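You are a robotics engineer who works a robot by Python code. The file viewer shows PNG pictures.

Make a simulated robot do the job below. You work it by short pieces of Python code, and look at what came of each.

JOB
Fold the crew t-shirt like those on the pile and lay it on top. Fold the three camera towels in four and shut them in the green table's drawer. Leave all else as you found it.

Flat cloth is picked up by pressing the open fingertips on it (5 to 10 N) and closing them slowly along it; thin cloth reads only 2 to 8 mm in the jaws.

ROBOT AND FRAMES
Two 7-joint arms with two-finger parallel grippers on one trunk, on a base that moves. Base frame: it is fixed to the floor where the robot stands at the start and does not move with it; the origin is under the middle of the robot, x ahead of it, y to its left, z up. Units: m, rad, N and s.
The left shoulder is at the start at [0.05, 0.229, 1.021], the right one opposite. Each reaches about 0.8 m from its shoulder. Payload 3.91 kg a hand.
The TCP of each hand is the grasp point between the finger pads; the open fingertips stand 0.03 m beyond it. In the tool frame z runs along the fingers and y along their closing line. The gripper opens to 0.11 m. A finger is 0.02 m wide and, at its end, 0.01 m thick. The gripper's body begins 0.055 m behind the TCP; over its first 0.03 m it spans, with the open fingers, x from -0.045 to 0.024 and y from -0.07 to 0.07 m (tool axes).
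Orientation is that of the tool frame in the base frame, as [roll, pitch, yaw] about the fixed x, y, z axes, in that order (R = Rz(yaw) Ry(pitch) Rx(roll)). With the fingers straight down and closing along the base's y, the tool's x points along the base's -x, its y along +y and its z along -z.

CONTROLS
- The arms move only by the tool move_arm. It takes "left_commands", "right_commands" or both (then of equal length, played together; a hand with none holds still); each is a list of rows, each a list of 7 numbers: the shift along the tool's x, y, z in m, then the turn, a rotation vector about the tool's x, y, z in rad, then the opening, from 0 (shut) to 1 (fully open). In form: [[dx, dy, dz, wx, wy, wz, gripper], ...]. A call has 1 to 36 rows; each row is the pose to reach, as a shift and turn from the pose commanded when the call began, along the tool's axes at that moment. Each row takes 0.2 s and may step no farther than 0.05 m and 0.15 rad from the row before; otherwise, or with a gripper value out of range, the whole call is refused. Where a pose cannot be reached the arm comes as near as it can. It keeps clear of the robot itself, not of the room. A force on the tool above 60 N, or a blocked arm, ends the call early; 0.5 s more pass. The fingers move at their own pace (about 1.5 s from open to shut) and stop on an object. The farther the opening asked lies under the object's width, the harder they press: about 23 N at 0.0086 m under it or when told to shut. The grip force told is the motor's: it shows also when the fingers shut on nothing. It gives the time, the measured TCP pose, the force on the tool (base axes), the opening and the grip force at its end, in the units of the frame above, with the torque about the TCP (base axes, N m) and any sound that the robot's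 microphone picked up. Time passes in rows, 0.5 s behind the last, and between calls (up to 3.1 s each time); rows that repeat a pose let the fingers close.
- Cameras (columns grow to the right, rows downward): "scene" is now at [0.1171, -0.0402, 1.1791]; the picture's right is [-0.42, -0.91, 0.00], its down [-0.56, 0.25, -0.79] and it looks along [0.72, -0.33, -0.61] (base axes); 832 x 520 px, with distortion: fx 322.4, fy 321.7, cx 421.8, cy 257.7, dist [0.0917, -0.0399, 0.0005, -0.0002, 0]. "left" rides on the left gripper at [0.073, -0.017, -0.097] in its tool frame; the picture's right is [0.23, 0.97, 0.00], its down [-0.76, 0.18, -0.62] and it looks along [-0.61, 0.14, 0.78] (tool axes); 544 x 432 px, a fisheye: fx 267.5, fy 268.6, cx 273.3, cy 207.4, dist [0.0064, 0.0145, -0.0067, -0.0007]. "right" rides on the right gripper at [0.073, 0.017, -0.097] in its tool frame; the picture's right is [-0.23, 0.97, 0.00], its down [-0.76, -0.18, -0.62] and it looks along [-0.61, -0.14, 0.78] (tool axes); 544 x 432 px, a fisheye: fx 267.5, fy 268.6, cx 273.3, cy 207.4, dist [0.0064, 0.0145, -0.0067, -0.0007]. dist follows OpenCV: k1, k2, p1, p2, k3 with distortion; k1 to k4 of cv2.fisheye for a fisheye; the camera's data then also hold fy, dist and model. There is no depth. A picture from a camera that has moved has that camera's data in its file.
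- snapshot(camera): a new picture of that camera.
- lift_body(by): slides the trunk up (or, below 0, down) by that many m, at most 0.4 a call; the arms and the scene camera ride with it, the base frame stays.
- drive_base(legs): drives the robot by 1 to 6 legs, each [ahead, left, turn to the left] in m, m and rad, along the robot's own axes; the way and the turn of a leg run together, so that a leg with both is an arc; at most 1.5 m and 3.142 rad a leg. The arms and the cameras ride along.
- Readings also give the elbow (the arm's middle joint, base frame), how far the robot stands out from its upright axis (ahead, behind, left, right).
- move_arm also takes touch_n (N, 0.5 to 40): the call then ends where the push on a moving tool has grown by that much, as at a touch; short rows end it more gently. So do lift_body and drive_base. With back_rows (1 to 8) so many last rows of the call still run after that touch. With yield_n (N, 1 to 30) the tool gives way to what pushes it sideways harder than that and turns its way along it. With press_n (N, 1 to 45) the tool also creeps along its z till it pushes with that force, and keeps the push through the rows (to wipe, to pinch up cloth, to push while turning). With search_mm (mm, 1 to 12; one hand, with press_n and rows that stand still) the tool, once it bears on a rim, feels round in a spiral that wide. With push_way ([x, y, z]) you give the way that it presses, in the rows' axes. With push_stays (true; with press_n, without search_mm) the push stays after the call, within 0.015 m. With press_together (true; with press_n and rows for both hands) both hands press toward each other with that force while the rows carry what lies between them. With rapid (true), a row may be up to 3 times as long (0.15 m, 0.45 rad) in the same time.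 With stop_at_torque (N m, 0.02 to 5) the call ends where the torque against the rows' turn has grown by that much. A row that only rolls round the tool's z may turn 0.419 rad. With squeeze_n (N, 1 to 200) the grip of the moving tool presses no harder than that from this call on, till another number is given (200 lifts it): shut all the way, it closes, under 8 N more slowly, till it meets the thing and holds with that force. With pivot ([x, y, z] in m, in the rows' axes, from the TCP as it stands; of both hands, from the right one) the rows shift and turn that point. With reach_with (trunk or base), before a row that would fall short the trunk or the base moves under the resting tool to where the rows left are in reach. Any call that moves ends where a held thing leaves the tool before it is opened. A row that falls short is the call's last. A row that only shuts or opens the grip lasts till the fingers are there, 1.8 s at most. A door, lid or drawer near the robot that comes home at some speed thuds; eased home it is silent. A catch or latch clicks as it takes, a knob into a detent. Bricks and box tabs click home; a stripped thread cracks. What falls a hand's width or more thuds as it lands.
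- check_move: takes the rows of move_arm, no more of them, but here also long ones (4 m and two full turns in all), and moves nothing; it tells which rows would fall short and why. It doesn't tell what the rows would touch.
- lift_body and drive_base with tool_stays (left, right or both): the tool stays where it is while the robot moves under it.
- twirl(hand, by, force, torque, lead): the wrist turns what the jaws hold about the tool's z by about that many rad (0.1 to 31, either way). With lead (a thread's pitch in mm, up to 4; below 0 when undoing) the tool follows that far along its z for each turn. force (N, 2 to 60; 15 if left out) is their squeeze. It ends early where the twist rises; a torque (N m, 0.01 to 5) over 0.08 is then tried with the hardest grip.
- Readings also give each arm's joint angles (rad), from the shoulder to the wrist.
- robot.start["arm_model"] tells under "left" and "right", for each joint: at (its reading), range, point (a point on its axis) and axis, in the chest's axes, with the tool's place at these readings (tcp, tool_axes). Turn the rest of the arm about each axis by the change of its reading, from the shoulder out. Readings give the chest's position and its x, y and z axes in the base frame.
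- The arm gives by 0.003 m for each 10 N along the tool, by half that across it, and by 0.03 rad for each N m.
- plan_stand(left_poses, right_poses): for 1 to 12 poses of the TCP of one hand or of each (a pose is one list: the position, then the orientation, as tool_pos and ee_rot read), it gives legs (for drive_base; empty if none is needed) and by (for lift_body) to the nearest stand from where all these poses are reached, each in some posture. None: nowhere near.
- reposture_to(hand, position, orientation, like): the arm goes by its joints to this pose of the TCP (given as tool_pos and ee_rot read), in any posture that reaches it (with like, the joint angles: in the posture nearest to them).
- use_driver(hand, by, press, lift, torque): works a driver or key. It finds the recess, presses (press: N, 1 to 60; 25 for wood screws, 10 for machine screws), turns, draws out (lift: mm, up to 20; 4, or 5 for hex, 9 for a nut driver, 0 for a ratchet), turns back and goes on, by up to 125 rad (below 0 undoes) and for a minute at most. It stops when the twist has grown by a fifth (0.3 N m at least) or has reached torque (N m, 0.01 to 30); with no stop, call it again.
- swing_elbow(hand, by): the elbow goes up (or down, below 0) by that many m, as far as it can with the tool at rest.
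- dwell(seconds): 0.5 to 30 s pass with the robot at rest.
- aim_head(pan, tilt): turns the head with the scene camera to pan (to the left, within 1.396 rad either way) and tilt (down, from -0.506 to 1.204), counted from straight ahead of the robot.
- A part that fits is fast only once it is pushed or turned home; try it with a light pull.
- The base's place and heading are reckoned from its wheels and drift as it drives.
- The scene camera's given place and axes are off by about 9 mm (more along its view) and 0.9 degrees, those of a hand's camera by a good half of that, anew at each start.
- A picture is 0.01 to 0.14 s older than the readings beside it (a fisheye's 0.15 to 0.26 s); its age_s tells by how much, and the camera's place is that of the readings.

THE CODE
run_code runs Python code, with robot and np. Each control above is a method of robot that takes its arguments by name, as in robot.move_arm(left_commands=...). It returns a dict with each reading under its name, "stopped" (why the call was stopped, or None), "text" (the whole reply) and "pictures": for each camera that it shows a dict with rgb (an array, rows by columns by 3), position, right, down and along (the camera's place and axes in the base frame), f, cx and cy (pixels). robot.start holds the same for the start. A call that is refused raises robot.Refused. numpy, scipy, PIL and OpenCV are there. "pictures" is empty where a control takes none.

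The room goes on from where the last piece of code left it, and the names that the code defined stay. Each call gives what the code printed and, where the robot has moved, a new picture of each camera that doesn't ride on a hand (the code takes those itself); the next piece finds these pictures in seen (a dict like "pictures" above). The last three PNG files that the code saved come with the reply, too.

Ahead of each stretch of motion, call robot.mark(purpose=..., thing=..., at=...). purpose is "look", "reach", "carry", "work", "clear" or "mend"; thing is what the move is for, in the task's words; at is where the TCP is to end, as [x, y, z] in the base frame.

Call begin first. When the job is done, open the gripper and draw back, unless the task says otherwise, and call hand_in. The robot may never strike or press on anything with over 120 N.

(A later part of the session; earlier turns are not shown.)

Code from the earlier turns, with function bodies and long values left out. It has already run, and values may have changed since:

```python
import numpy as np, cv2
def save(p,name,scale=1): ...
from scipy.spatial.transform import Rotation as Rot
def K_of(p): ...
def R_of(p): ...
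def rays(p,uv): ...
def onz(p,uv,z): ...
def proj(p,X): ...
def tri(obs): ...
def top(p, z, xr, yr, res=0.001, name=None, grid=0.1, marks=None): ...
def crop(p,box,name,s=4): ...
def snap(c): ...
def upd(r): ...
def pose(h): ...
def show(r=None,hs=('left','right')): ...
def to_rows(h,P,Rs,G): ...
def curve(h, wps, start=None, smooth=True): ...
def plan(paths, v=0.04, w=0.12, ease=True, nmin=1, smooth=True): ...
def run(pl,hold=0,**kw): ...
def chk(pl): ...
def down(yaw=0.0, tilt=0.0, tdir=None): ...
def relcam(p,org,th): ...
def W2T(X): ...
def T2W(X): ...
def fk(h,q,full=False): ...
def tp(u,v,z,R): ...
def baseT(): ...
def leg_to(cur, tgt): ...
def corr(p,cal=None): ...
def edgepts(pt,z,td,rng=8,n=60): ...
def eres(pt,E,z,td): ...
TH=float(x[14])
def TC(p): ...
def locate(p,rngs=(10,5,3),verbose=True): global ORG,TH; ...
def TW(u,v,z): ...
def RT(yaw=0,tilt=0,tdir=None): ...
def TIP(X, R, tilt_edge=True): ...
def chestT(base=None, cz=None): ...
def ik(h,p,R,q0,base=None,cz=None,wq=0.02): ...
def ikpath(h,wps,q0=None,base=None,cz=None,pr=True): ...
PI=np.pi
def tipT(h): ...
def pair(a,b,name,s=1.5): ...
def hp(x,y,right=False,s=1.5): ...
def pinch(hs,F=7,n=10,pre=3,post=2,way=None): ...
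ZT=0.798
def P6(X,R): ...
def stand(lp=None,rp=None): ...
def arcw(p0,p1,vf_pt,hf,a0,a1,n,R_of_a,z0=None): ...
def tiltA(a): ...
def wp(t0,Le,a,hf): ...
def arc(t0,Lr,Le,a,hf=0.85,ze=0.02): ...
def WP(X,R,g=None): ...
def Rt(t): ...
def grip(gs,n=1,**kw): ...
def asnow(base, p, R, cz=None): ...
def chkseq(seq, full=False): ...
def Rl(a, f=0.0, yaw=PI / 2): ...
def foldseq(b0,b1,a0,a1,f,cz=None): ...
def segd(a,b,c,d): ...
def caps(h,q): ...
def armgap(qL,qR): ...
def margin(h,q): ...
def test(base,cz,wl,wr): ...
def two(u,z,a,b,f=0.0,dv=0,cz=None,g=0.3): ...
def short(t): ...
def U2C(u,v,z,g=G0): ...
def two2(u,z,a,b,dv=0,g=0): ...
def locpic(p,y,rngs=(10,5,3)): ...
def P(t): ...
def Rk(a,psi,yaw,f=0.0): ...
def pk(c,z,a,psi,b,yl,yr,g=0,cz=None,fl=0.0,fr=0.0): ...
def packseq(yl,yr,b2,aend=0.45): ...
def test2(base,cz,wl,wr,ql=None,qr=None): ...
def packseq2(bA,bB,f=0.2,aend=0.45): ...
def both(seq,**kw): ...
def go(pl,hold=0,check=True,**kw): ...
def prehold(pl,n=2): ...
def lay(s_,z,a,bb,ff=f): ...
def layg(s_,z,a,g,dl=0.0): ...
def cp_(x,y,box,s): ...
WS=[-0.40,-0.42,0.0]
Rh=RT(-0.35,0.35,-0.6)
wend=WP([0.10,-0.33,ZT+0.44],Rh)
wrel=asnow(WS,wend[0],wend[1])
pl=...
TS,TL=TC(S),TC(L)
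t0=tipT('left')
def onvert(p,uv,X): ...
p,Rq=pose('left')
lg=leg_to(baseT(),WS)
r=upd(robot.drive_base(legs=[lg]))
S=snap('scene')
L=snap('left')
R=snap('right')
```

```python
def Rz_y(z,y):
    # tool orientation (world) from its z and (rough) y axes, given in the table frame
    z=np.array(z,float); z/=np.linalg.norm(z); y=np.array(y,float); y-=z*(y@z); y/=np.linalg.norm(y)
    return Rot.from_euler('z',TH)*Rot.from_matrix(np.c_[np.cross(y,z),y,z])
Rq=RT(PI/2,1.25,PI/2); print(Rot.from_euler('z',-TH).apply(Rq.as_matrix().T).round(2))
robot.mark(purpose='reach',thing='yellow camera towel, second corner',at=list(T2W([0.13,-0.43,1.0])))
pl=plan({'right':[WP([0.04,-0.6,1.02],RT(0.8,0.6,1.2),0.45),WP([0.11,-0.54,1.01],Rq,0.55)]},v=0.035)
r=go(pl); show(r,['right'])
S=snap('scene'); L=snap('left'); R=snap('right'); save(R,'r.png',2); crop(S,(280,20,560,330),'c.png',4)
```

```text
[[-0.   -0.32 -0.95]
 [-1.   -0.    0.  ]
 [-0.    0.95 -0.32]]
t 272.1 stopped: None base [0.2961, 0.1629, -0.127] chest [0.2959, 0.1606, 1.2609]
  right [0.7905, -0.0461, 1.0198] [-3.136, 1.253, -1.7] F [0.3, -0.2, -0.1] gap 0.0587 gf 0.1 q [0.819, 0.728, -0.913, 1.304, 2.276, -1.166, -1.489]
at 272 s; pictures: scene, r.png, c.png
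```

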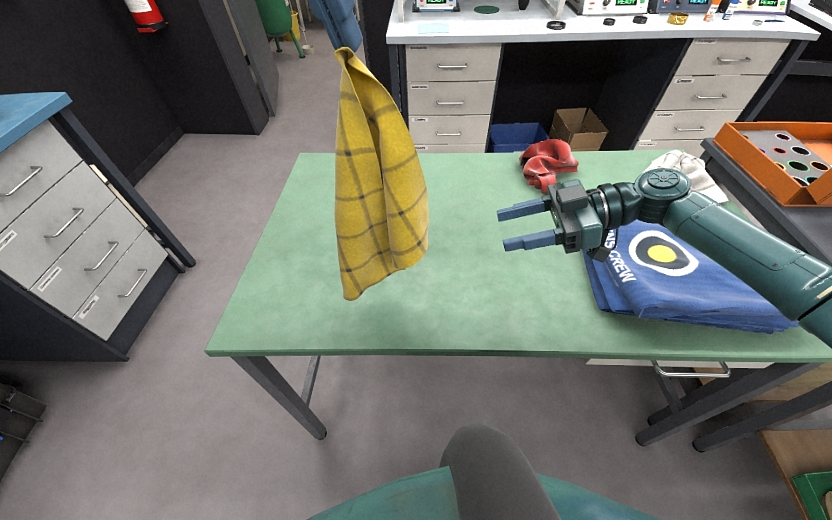

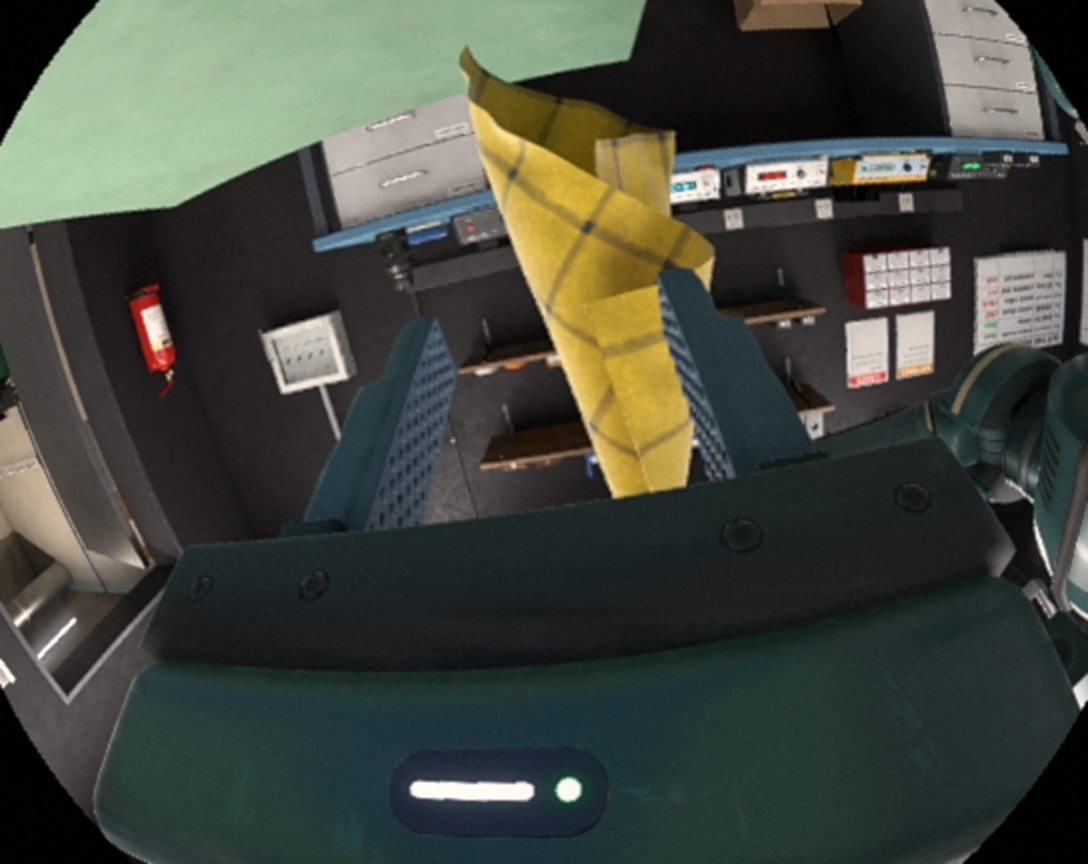

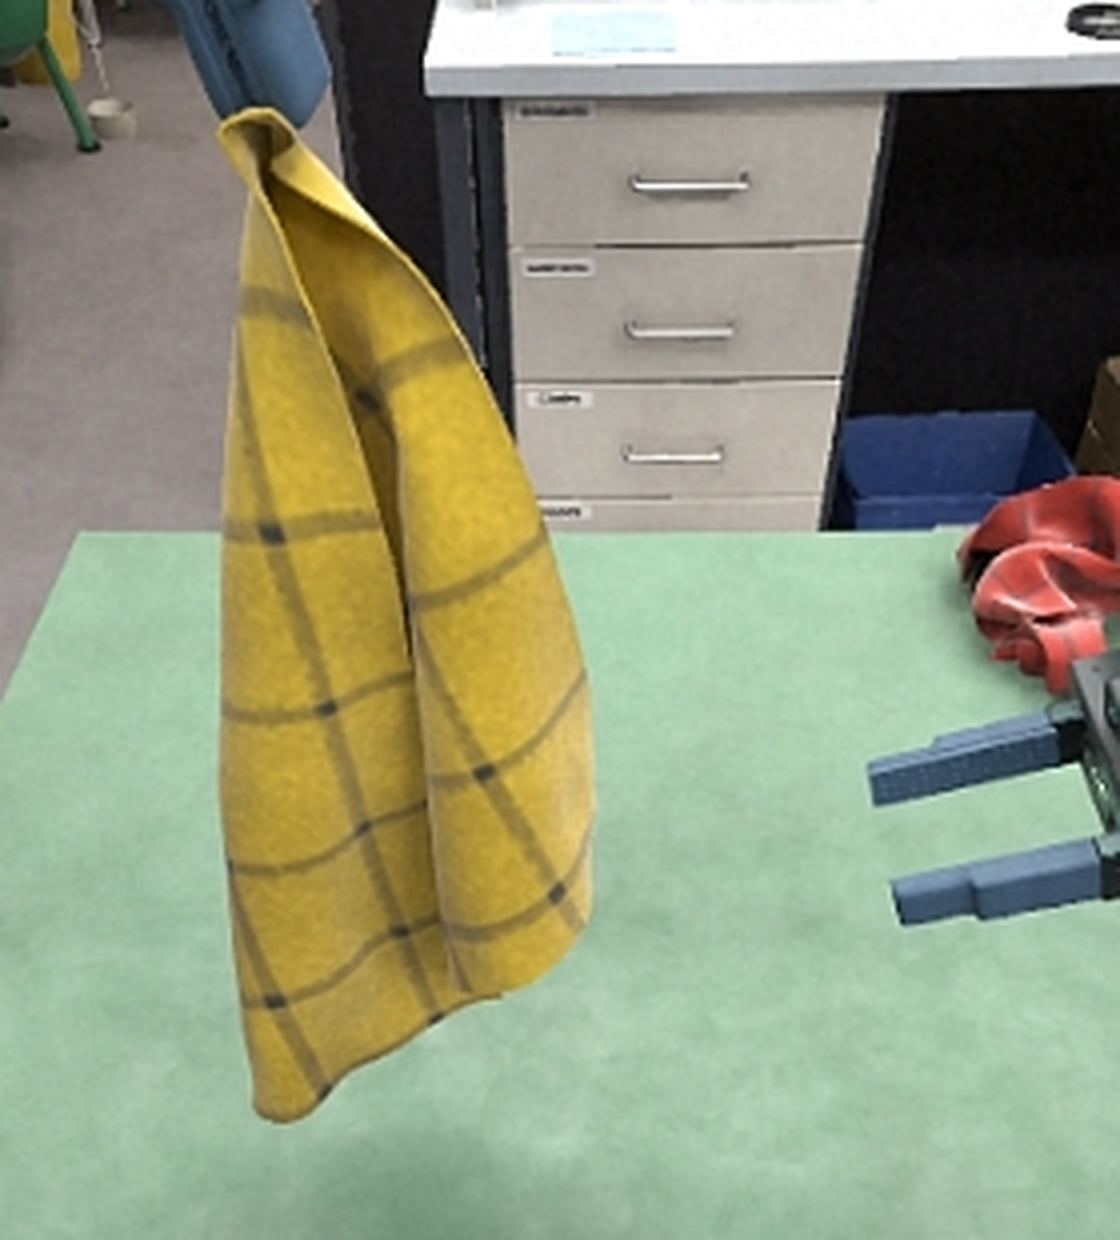

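```python
import inspect
S=snap('scene'); R=snap('right'); L=snap('left')
save(S,'S.png',2); save(R,'R.png',2); save(L,'L.png',2)
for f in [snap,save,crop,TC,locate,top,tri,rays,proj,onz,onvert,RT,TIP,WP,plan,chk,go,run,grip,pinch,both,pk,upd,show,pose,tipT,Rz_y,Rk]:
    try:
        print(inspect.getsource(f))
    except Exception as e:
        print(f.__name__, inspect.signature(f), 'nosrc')
```

```text
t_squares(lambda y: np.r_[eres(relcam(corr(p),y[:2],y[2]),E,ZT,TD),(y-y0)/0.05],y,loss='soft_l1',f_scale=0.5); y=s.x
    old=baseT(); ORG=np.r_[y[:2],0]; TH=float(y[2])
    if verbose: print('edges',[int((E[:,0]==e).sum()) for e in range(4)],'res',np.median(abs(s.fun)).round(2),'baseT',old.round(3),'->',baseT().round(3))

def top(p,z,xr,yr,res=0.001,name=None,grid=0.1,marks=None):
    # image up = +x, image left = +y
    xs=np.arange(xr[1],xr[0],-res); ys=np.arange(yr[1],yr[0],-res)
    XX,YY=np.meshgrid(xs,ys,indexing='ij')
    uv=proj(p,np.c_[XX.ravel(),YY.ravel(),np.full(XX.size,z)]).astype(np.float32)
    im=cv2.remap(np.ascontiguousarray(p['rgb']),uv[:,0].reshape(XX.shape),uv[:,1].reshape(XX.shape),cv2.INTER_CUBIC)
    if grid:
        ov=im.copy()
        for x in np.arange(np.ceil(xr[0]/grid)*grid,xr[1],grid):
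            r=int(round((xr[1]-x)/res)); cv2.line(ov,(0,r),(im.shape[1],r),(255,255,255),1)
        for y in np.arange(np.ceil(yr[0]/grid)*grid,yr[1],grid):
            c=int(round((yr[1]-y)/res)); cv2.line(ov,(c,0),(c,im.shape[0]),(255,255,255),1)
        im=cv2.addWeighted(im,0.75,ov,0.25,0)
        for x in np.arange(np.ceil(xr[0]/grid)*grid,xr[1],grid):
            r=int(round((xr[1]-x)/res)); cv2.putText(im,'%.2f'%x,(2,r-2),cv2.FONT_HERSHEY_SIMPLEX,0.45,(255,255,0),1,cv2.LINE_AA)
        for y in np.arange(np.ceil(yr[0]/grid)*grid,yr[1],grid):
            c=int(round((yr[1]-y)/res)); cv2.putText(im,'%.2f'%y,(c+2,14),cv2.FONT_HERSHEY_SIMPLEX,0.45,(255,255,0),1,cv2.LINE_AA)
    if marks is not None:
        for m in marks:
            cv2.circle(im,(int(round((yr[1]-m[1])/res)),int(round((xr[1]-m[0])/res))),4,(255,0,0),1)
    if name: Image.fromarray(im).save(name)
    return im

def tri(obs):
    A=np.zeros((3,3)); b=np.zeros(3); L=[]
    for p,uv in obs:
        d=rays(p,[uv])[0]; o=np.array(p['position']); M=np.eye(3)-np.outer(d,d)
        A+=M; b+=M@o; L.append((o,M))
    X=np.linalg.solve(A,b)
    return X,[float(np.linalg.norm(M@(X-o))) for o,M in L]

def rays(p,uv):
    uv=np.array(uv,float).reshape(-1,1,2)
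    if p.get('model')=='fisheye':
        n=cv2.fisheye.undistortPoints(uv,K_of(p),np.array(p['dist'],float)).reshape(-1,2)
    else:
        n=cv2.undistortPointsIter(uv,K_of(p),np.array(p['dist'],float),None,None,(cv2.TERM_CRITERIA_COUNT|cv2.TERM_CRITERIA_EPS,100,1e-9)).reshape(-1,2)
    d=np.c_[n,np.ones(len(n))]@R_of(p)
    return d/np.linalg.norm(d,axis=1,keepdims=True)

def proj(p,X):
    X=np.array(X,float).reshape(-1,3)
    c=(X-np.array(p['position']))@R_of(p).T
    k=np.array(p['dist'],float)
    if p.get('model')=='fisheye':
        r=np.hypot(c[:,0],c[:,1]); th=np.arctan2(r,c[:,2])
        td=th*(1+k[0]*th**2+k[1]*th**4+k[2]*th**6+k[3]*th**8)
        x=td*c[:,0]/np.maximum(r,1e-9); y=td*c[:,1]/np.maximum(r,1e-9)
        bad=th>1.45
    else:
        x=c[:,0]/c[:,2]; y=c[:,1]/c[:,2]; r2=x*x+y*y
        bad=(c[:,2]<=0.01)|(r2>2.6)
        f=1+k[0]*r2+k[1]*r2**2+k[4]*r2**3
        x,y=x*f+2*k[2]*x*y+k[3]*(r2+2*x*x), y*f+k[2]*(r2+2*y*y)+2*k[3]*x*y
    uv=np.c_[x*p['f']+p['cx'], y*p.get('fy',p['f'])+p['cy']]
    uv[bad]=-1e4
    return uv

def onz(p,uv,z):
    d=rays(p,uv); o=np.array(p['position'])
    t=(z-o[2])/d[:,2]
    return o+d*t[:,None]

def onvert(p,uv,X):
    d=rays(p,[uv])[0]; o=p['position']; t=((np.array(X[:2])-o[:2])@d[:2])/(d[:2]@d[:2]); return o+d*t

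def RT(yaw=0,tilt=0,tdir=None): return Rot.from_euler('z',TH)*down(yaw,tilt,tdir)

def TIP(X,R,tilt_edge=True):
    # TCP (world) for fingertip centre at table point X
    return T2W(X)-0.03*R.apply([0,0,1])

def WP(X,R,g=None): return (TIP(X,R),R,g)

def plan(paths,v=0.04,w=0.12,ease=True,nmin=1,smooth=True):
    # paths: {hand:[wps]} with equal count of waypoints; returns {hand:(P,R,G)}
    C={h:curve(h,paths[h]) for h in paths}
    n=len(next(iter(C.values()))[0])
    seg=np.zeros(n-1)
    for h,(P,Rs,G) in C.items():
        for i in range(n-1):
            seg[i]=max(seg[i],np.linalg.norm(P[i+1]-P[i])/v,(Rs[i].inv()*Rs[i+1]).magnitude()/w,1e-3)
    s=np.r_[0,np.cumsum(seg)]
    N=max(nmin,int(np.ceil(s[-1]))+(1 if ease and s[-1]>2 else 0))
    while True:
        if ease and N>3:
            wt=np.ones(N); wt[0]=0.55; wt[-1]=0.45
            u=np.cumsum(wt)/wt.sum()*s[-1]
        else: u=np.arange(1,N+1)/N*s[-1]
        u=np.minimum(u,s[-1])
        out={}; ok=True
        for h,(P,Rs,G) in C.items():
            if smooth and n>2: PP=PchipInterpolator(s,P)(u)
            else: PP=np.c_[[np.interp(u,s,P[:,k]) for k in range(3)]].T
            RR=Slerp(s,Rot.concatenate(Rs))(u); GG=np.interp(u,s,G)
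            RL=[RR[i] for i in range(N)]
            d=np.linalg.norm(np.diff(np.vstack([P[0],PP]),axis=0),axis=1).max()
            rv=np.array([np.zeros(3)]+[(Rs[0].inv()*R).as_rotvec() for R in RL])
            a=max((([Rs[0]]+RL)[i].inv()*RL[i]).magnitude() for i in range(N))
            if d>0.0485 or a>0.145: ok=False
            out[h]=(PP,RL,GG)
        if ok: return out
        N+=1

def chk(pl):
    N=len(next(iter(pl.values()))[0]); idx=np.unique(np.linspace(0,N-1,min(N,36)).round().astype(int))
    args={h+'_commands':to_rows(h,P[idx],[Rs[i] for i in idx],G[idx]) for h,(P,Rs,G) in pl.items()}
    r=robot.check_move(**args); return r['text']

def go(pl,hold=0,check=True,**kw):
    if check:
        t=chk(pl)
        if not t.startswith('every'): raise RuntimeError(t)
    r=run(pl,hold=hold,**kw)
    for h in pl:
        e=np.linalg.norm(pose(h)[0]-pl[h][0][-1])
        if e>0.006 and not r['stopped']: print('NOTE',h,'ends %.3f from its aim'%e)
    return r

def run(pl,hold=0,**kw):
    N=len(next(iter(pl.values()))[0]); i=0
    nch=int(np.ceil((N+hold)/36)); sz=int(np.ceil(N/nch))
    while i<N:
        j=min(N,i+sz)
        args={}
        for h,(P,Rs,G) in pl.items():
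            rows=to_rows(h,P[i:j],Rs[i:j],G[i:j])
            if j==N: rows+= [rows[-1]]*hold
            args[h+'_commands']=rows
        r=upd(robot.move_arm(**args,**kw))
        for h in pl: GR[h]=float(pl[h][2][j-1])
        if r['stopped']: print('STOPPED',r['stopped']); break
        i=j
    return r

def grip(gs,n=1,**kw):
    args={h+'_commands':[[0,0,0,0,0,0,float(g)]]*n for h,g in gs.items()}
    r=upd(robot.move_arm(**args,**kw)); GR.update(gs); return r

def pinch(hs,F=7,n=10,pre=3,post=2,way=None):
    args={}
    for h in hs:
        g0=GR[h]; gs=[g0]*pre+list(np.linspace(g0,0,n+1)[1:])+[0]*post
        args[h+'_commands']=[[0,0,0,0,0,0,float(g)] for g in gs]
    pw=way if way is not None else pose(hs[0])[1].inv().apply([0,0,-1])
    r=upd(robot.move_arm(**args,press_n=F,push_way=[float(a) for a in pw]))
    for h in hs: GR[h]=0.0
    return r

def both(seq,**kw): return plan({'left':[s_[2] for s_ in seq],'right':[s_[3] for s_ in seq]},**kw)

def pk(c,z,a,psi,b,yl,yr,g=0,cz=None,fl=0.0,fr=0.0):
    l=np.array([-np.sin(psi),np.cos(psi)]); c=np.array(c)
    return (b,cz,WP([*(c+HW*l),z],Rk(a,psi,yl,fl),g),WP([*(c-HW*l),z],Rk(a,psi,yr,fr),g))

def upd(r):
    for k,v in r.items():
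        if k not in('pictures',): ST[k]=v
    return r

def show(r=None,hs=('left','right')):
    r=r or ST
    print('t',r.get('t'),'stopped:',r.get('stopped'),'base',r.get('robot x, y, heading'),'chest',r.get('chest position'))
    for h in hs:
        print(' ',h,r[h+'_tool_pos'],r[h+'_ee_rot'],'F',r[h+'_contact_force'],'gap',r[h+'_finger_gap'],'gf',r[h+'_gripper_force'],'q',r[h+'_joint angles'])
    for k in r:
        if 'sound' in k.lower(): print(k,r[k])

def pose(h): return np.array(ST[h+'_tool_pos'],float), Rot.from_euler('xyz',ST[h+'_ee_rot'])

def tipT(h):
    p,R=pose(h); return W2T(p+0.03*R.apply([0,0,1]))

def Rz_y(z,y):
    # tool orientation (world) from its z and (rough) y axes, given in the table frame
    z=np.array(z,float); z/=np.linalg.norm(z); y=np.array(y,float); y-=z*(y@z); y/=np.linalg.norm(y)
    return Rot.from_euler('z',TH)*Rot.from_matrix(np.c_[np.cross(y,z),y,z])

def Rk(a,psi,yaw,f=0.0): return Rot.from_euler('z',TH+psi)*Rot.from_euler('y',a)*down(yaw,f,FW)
at 272 s; pictures: S.png, R.png, L.png
```

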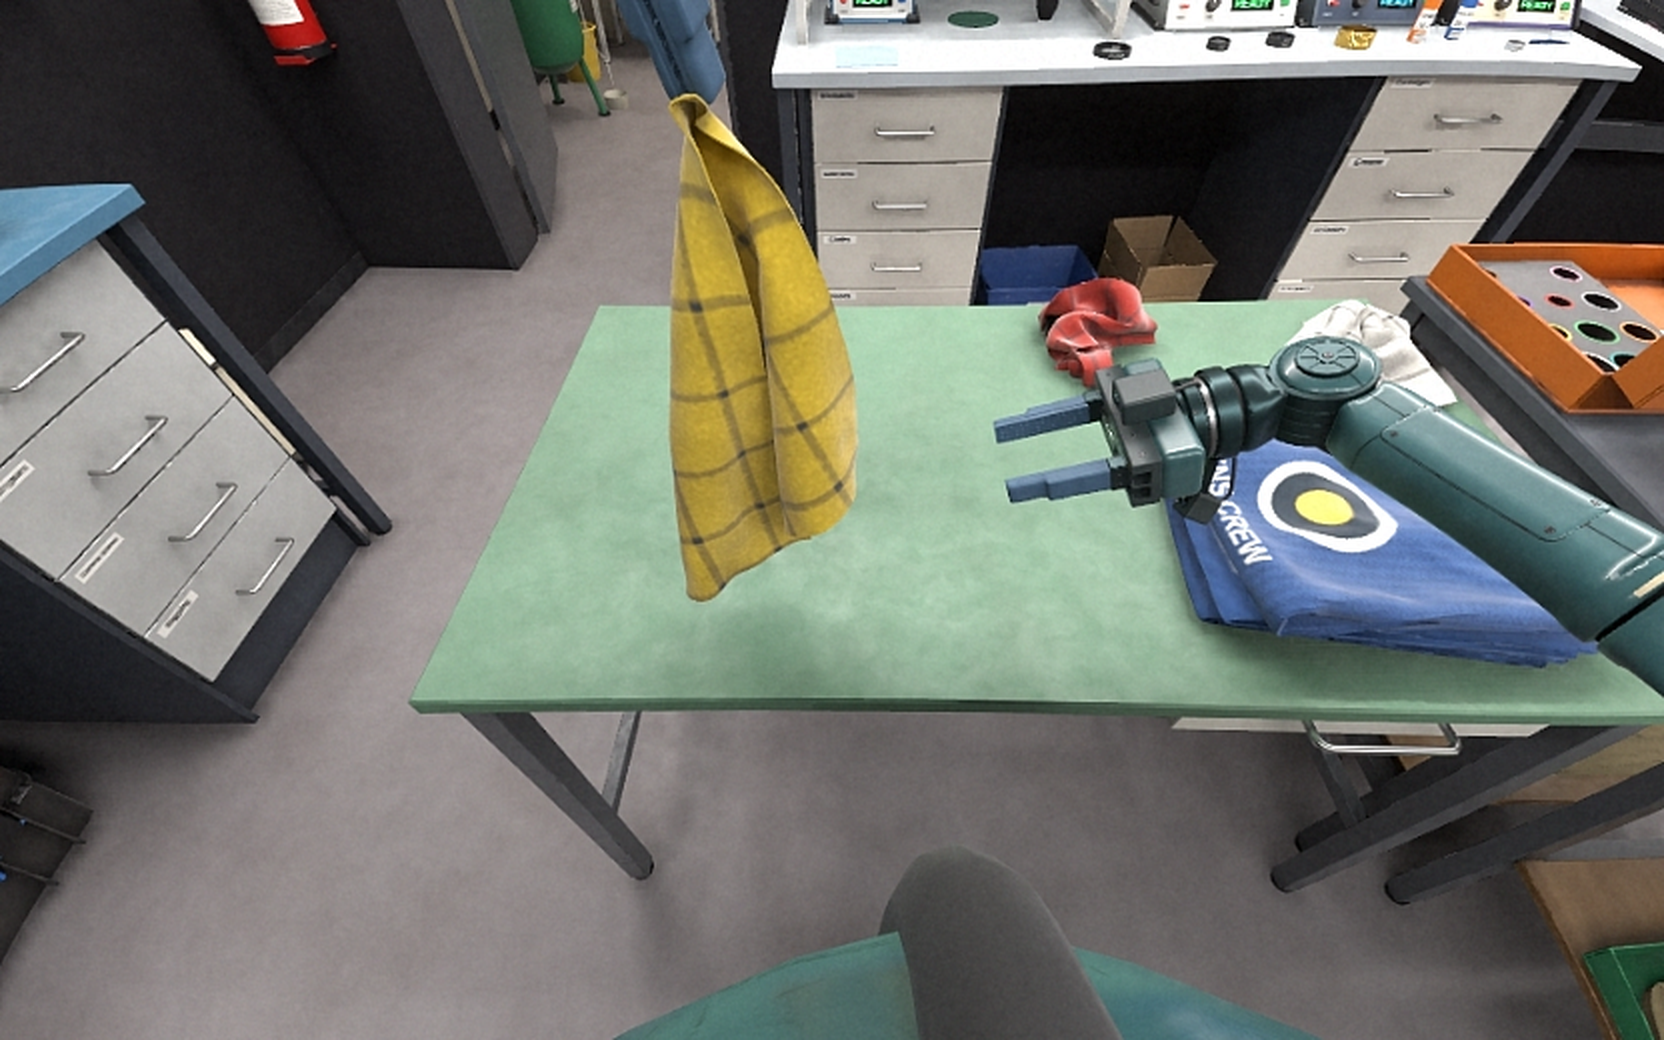

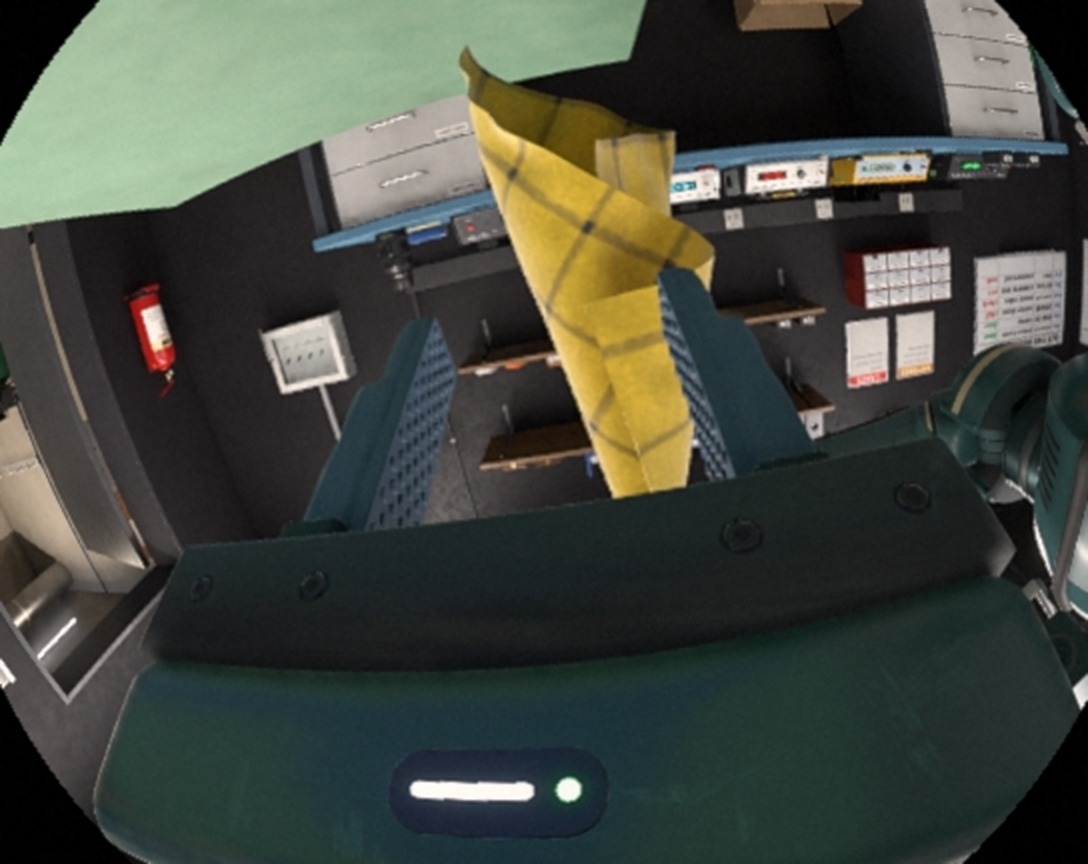

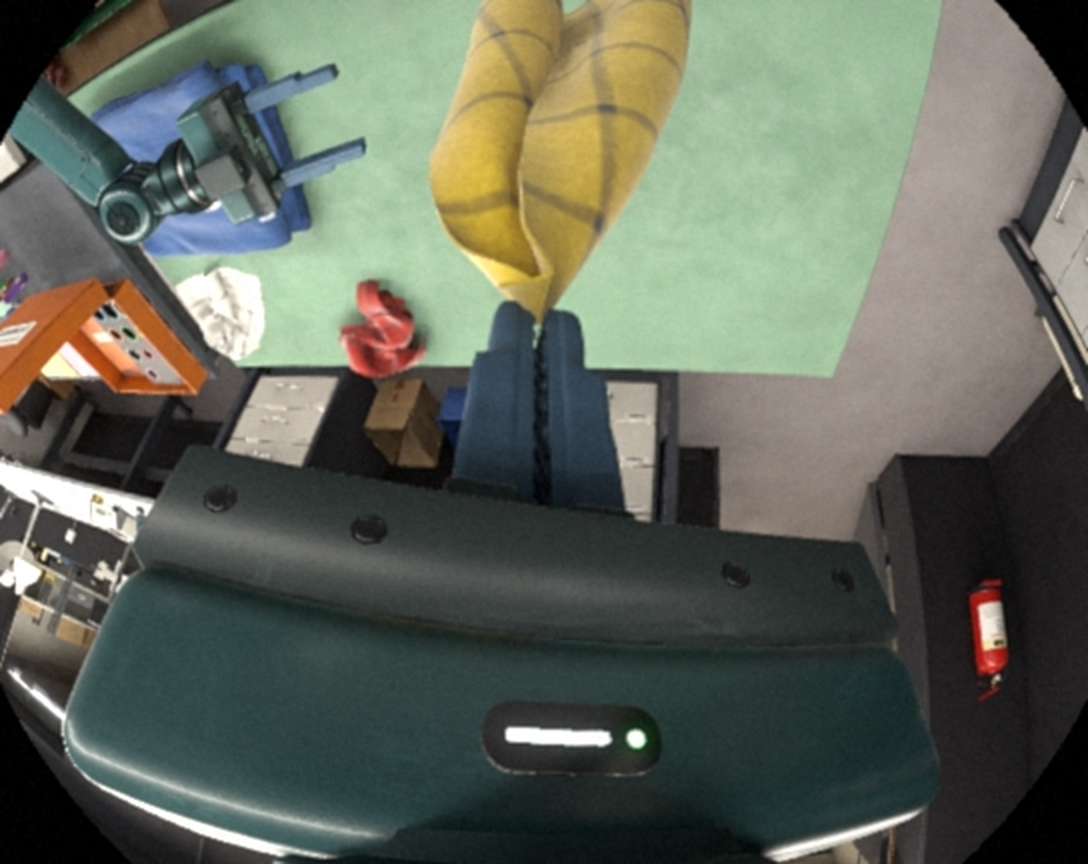

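```python
r=upd(robot.dwell(seconds=2.0))
S=snap('scene'); R=snap('right'); L=snap('left')
crop(S,(310,30,470,320),'Sc.png',5)
crop(R,(200,10,380,260),'Rc.png',5)
crop(L,(190,0,370,180),'Lc.png',5)
show(r)
```

```text
t 274.1 stopped: None base [0.2961, 0.1629, -0.127] chest [0.296, 0.1607, 1.2609]
  left [0.7973, 0.1881, 1.3067] [-3.052, 0.329, 2.67] F [0.3, 0.1, -0.2] gap 0.0018 gf 17.4 q [1.932, 0.531, -1.346, 1.559, 1.735, -1.67, 0.737]
  right [0.7905, -0.0461, 1.0196] [-3.14, 1.251, -1.705] F [0.3, -0.1, -0.1] gap 0.0587 gf 0.1 q [0.819, 0.728, -0.913, 1.306, 2.274, -1.164, -1.487]
at 274 s; pictures: scene, Sc.png, Rc.png, Lc.png
```

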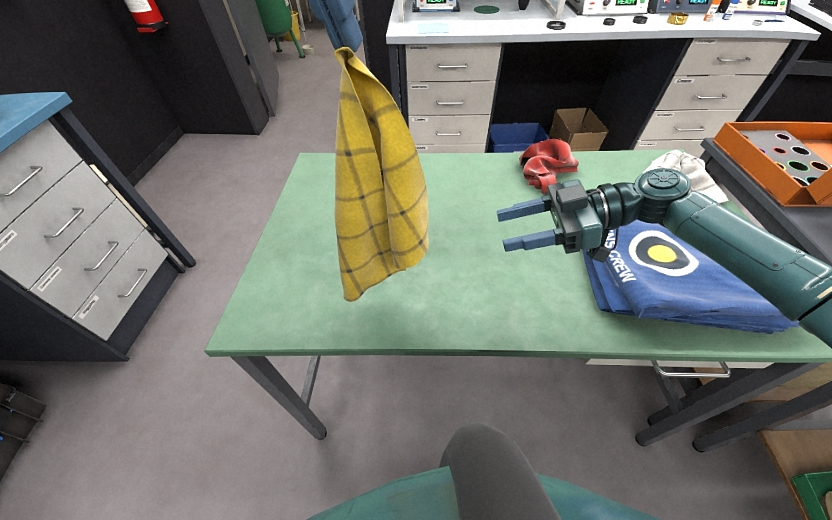

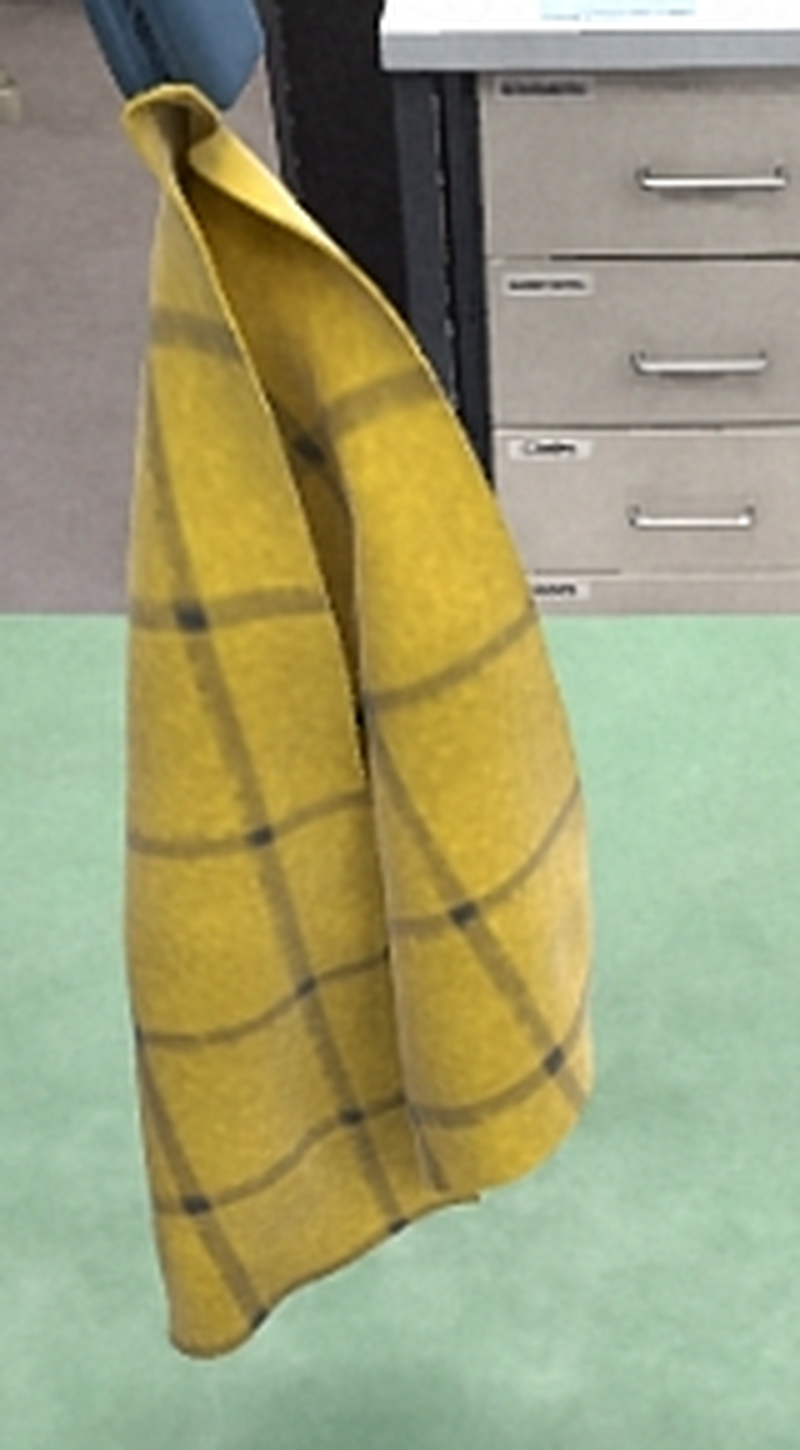

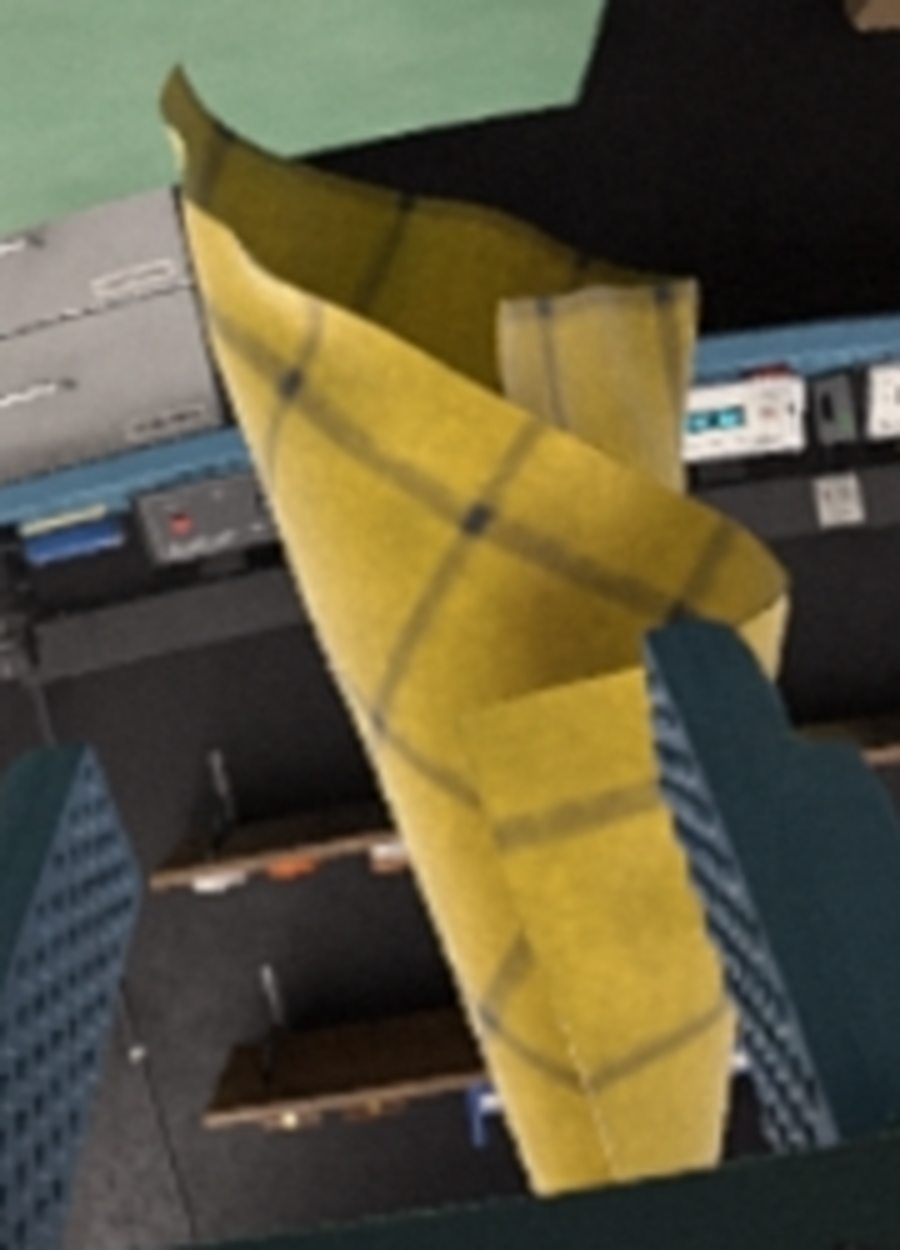

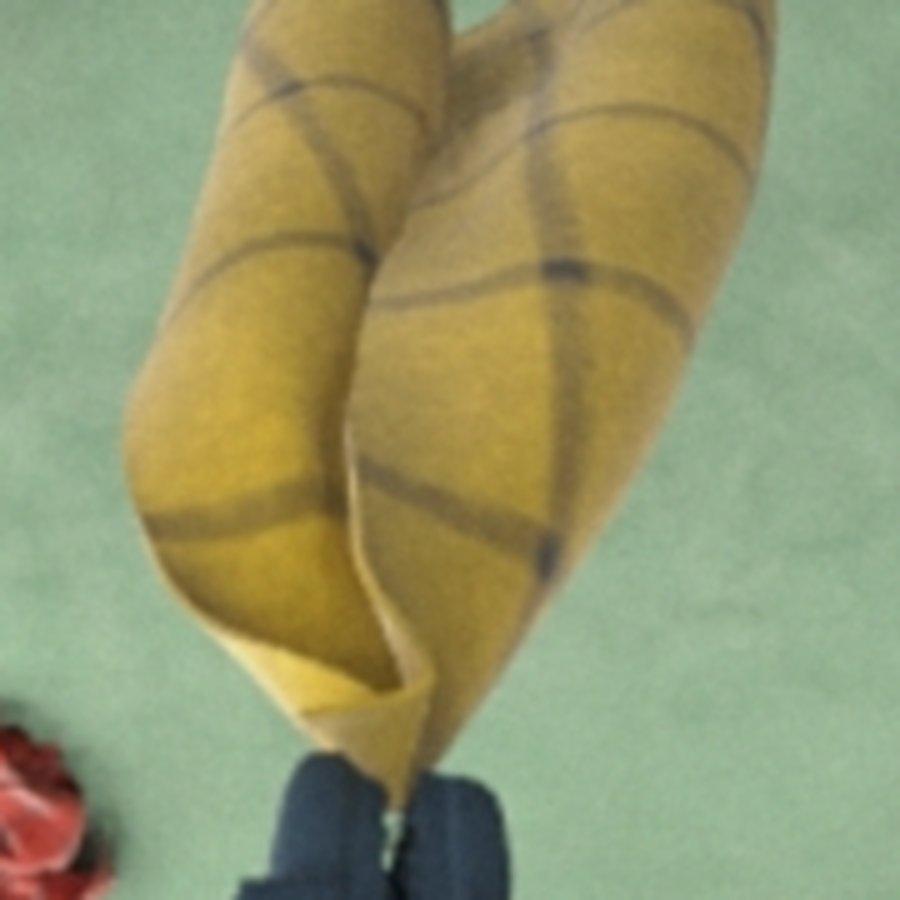

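```python
bS=(310,30,470,320); bR=(200,10,380,260); bL=(190,0,370,180)
s_=lambda x,y:(TC(S),cp_(x,y,bS,5)); r_=lambda x,y:(TC(R),cp_(x,y,bR,5)); l_=lambda x,y:(TC(L),cp_(x,y,bL,5))
print('tip',tipT('left'))
for n,o in {'C4':[s_(478,1197),r_(500,300)],'diag':[s_(190,1355),r_(178,65)],'dotL2':[s_(190,618),l_(565,270)],'dotL3':[s_(260,835),l_(538,130)],'dotL4':[s_(308,987),l_(537,38)],
 'dotR3':[s_(462,912),l_(290,90)],'dotR2':[s_(367,705),l_(367,255)],'edgeR1':[s_(430,378),l_(145,522)],'edgeL2':[s_(325,603),l_(372,303)],
 'e3':[s_(580,780),r_(590,1090)],'e4':[s_(590,990),r_(500,835)],'bot1':[s_(262,1320),r_(220,135)],'bot2':[s_(400,1225),r_(405,205)],'bot2b':[s_(400,1225),r_(660,295)]}.items():
    X,e=tri(o); print(n,X.round(3),np.round(e,4))
pR=TC(R); print(pR['position'])
for uv in [(465,715),(500,835),(590,1090),(785,580),(730,520),(500,300),(695,280)]:
    d=rays(pR,[cp_(*uv,bR,5)])[0]; o=pR['position']
    print(uv,[ (o+d*(v-o[1])/d[1]).round(3) for v in (-0.44,-0.42,-0.40,-0.38)])
```

```text
tip [ 0.09313939 -0.34206226  1.27842289]
C4 [ 0.079 -0.385  0.94 ] [0.0039 0.0039]
diag [ 0.134 -0.246  0.801] [0.0219 0.0219]
dotL2 [ 0.067 -0.33   1.182] [0.0015 0.0015]
dotL3 [ 0.061 -0.338  1.122] [0.0019 0.0019]
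dotL4 [ 0.055 -0.344  1.072] [0.0002 0.0002]
dotR3 [ 0.054 -0.39   1.102] [0.0011 0.0011]
dotR2 [ 0.074 -0.368  1.153] [0.0009 0.0009]
edgeR1 [ 0.08  -0.387  1.229] [0.0008 0.0008]
edgeL2 [ 0.07  -0.361  1.183] [0.0006 0.0006]
e3 [ 0.093 -0.419  1.111] [0.0042 0.0042]
e4 [ 0.095 -0.425  1.041] [0.0062 0.0062]
bot1 [ 0.122 -0.286  0.843] [0.0205 0.0205]
bot2 [ 0.094 -0.353  0.907] [0.0028 0.0028]
bot2b [ 0.049 -0.362  0.949] [0.0133 0.0133]
[ 0.09236664 -0.68383236  0.9808    ]
(465, 715) [array([ 0.101, -0.44 ,  1.019]), array([ 0.102, -0.42 ,  1.022]), array([ 0.102, -0.4  ,  1.025]), array([ 0.103, -0.38 ,  1.028])]
(500, 835) [array([ 0.099, -0.44 ,  1.042]), array([ 0.1  , -0.42 ,  1.047]), array([ 0.1  , -0.4  ,  1.052]), array([ 0.101, -0.38 ,  1.057])]
(590, 1090) [array([ 0.091, -0.44 ,  1.097]), array([ 0.091, -0.42 ,  1.106]), array([ 0.09 , -0.4  ,  1.116]), array([ 0.09 , -0.38 ,  1.125])]
(785, 580) [array([ 0.038, -0.44 ,  1.005]), array([ 0.034, -0.42 ,  1.006]), array([ 0.03 , -0.4  ,  1.008]), array([ 0.025, -0.38 ,  1.01 ])]
(730, 520) [array([ 0.047, -0.44 ,  0.992]), array([ 0.043, -0.42 ,  0.993]), array([ 0.039, -0.4  ,  0.994]), array([ 0.035, -0.38 ,  0.995])]
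(500, 300) [array([ 0.079, -0.44 ,  0.946]), array([ 0.078, -0.42 ,  0.943]), array([ 0.077, -0.4  ,  0.94 ]), array([ 0.076, -0.38 ,  0.937])]
(695, 280) [array([ 0.044, -0.44 ,  0.948]), array([ 0.04 , -0.42 ,  0.946]), array([ 0.036, -0.4  ,  0.943]), array([ 0.033, -0.38 ,  0.94 ])]
at 274 s; pictures: none, as the robot has not moved
```

```python
pl=plan({'left':[WP([0.10,-0.36,1.278],RT(-1.80,0.35,-1.2),0)],'right':[WP([0.03,-0.47,1.03],RT(PI/2-0.1,1.3,PI/2-0.1),0.42)]},v=0.03,w=0.10)
print(chk(pl))
robot.mark(purpose='reach',thing='yellow camera towel, second corner',at=[float(a) for a in pl['right'][0][-1]])
r=go(pl); show(r)
```

```text
every row is in reach
t 277.9 stopped: None base [0.2961, 0.1629, -0.127] chest [0.296, 0.1606, 1.2605]
  left [0.8069, 0.1726, 1.306] [2.942, 0.285, 1.181] F [-0.1, 0.0, -0.3] gap 0.0018 gf 17.1 q [1.819, 0.459, -1.204, 1.386, 1.791, -1.733, -0.768]
  right [0.7189, 0.0343, 1.0378] [-3.14, 1.295, -1.796] F [0.3, -0.2, -0.2] gap 0.0455 gf 0.0 q [0.675, 0.853, -0.963, 1.817, 2.166, -0.737, -1.25]
at 278 s; pictures: scene
```

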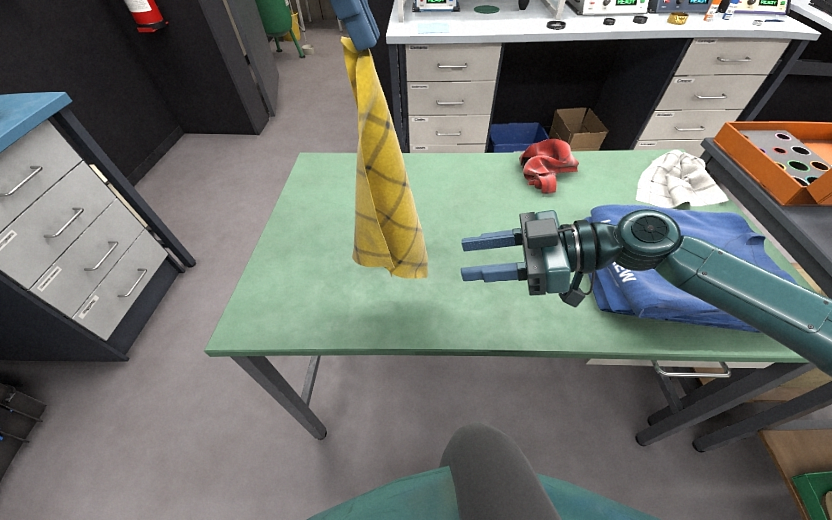

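```python
S=snap('scene'); R=snap('right'); L=snap('left')
bS=(310,30,510,340); bR=(170,10,380,260)
crop(S,bS,'Sc.png',4); crop(R,bR,'Rc.png',5); save(L,'L.png',2)
```

```text
at 279 s; pictures: Sc.png, Rc.png, L.png
```

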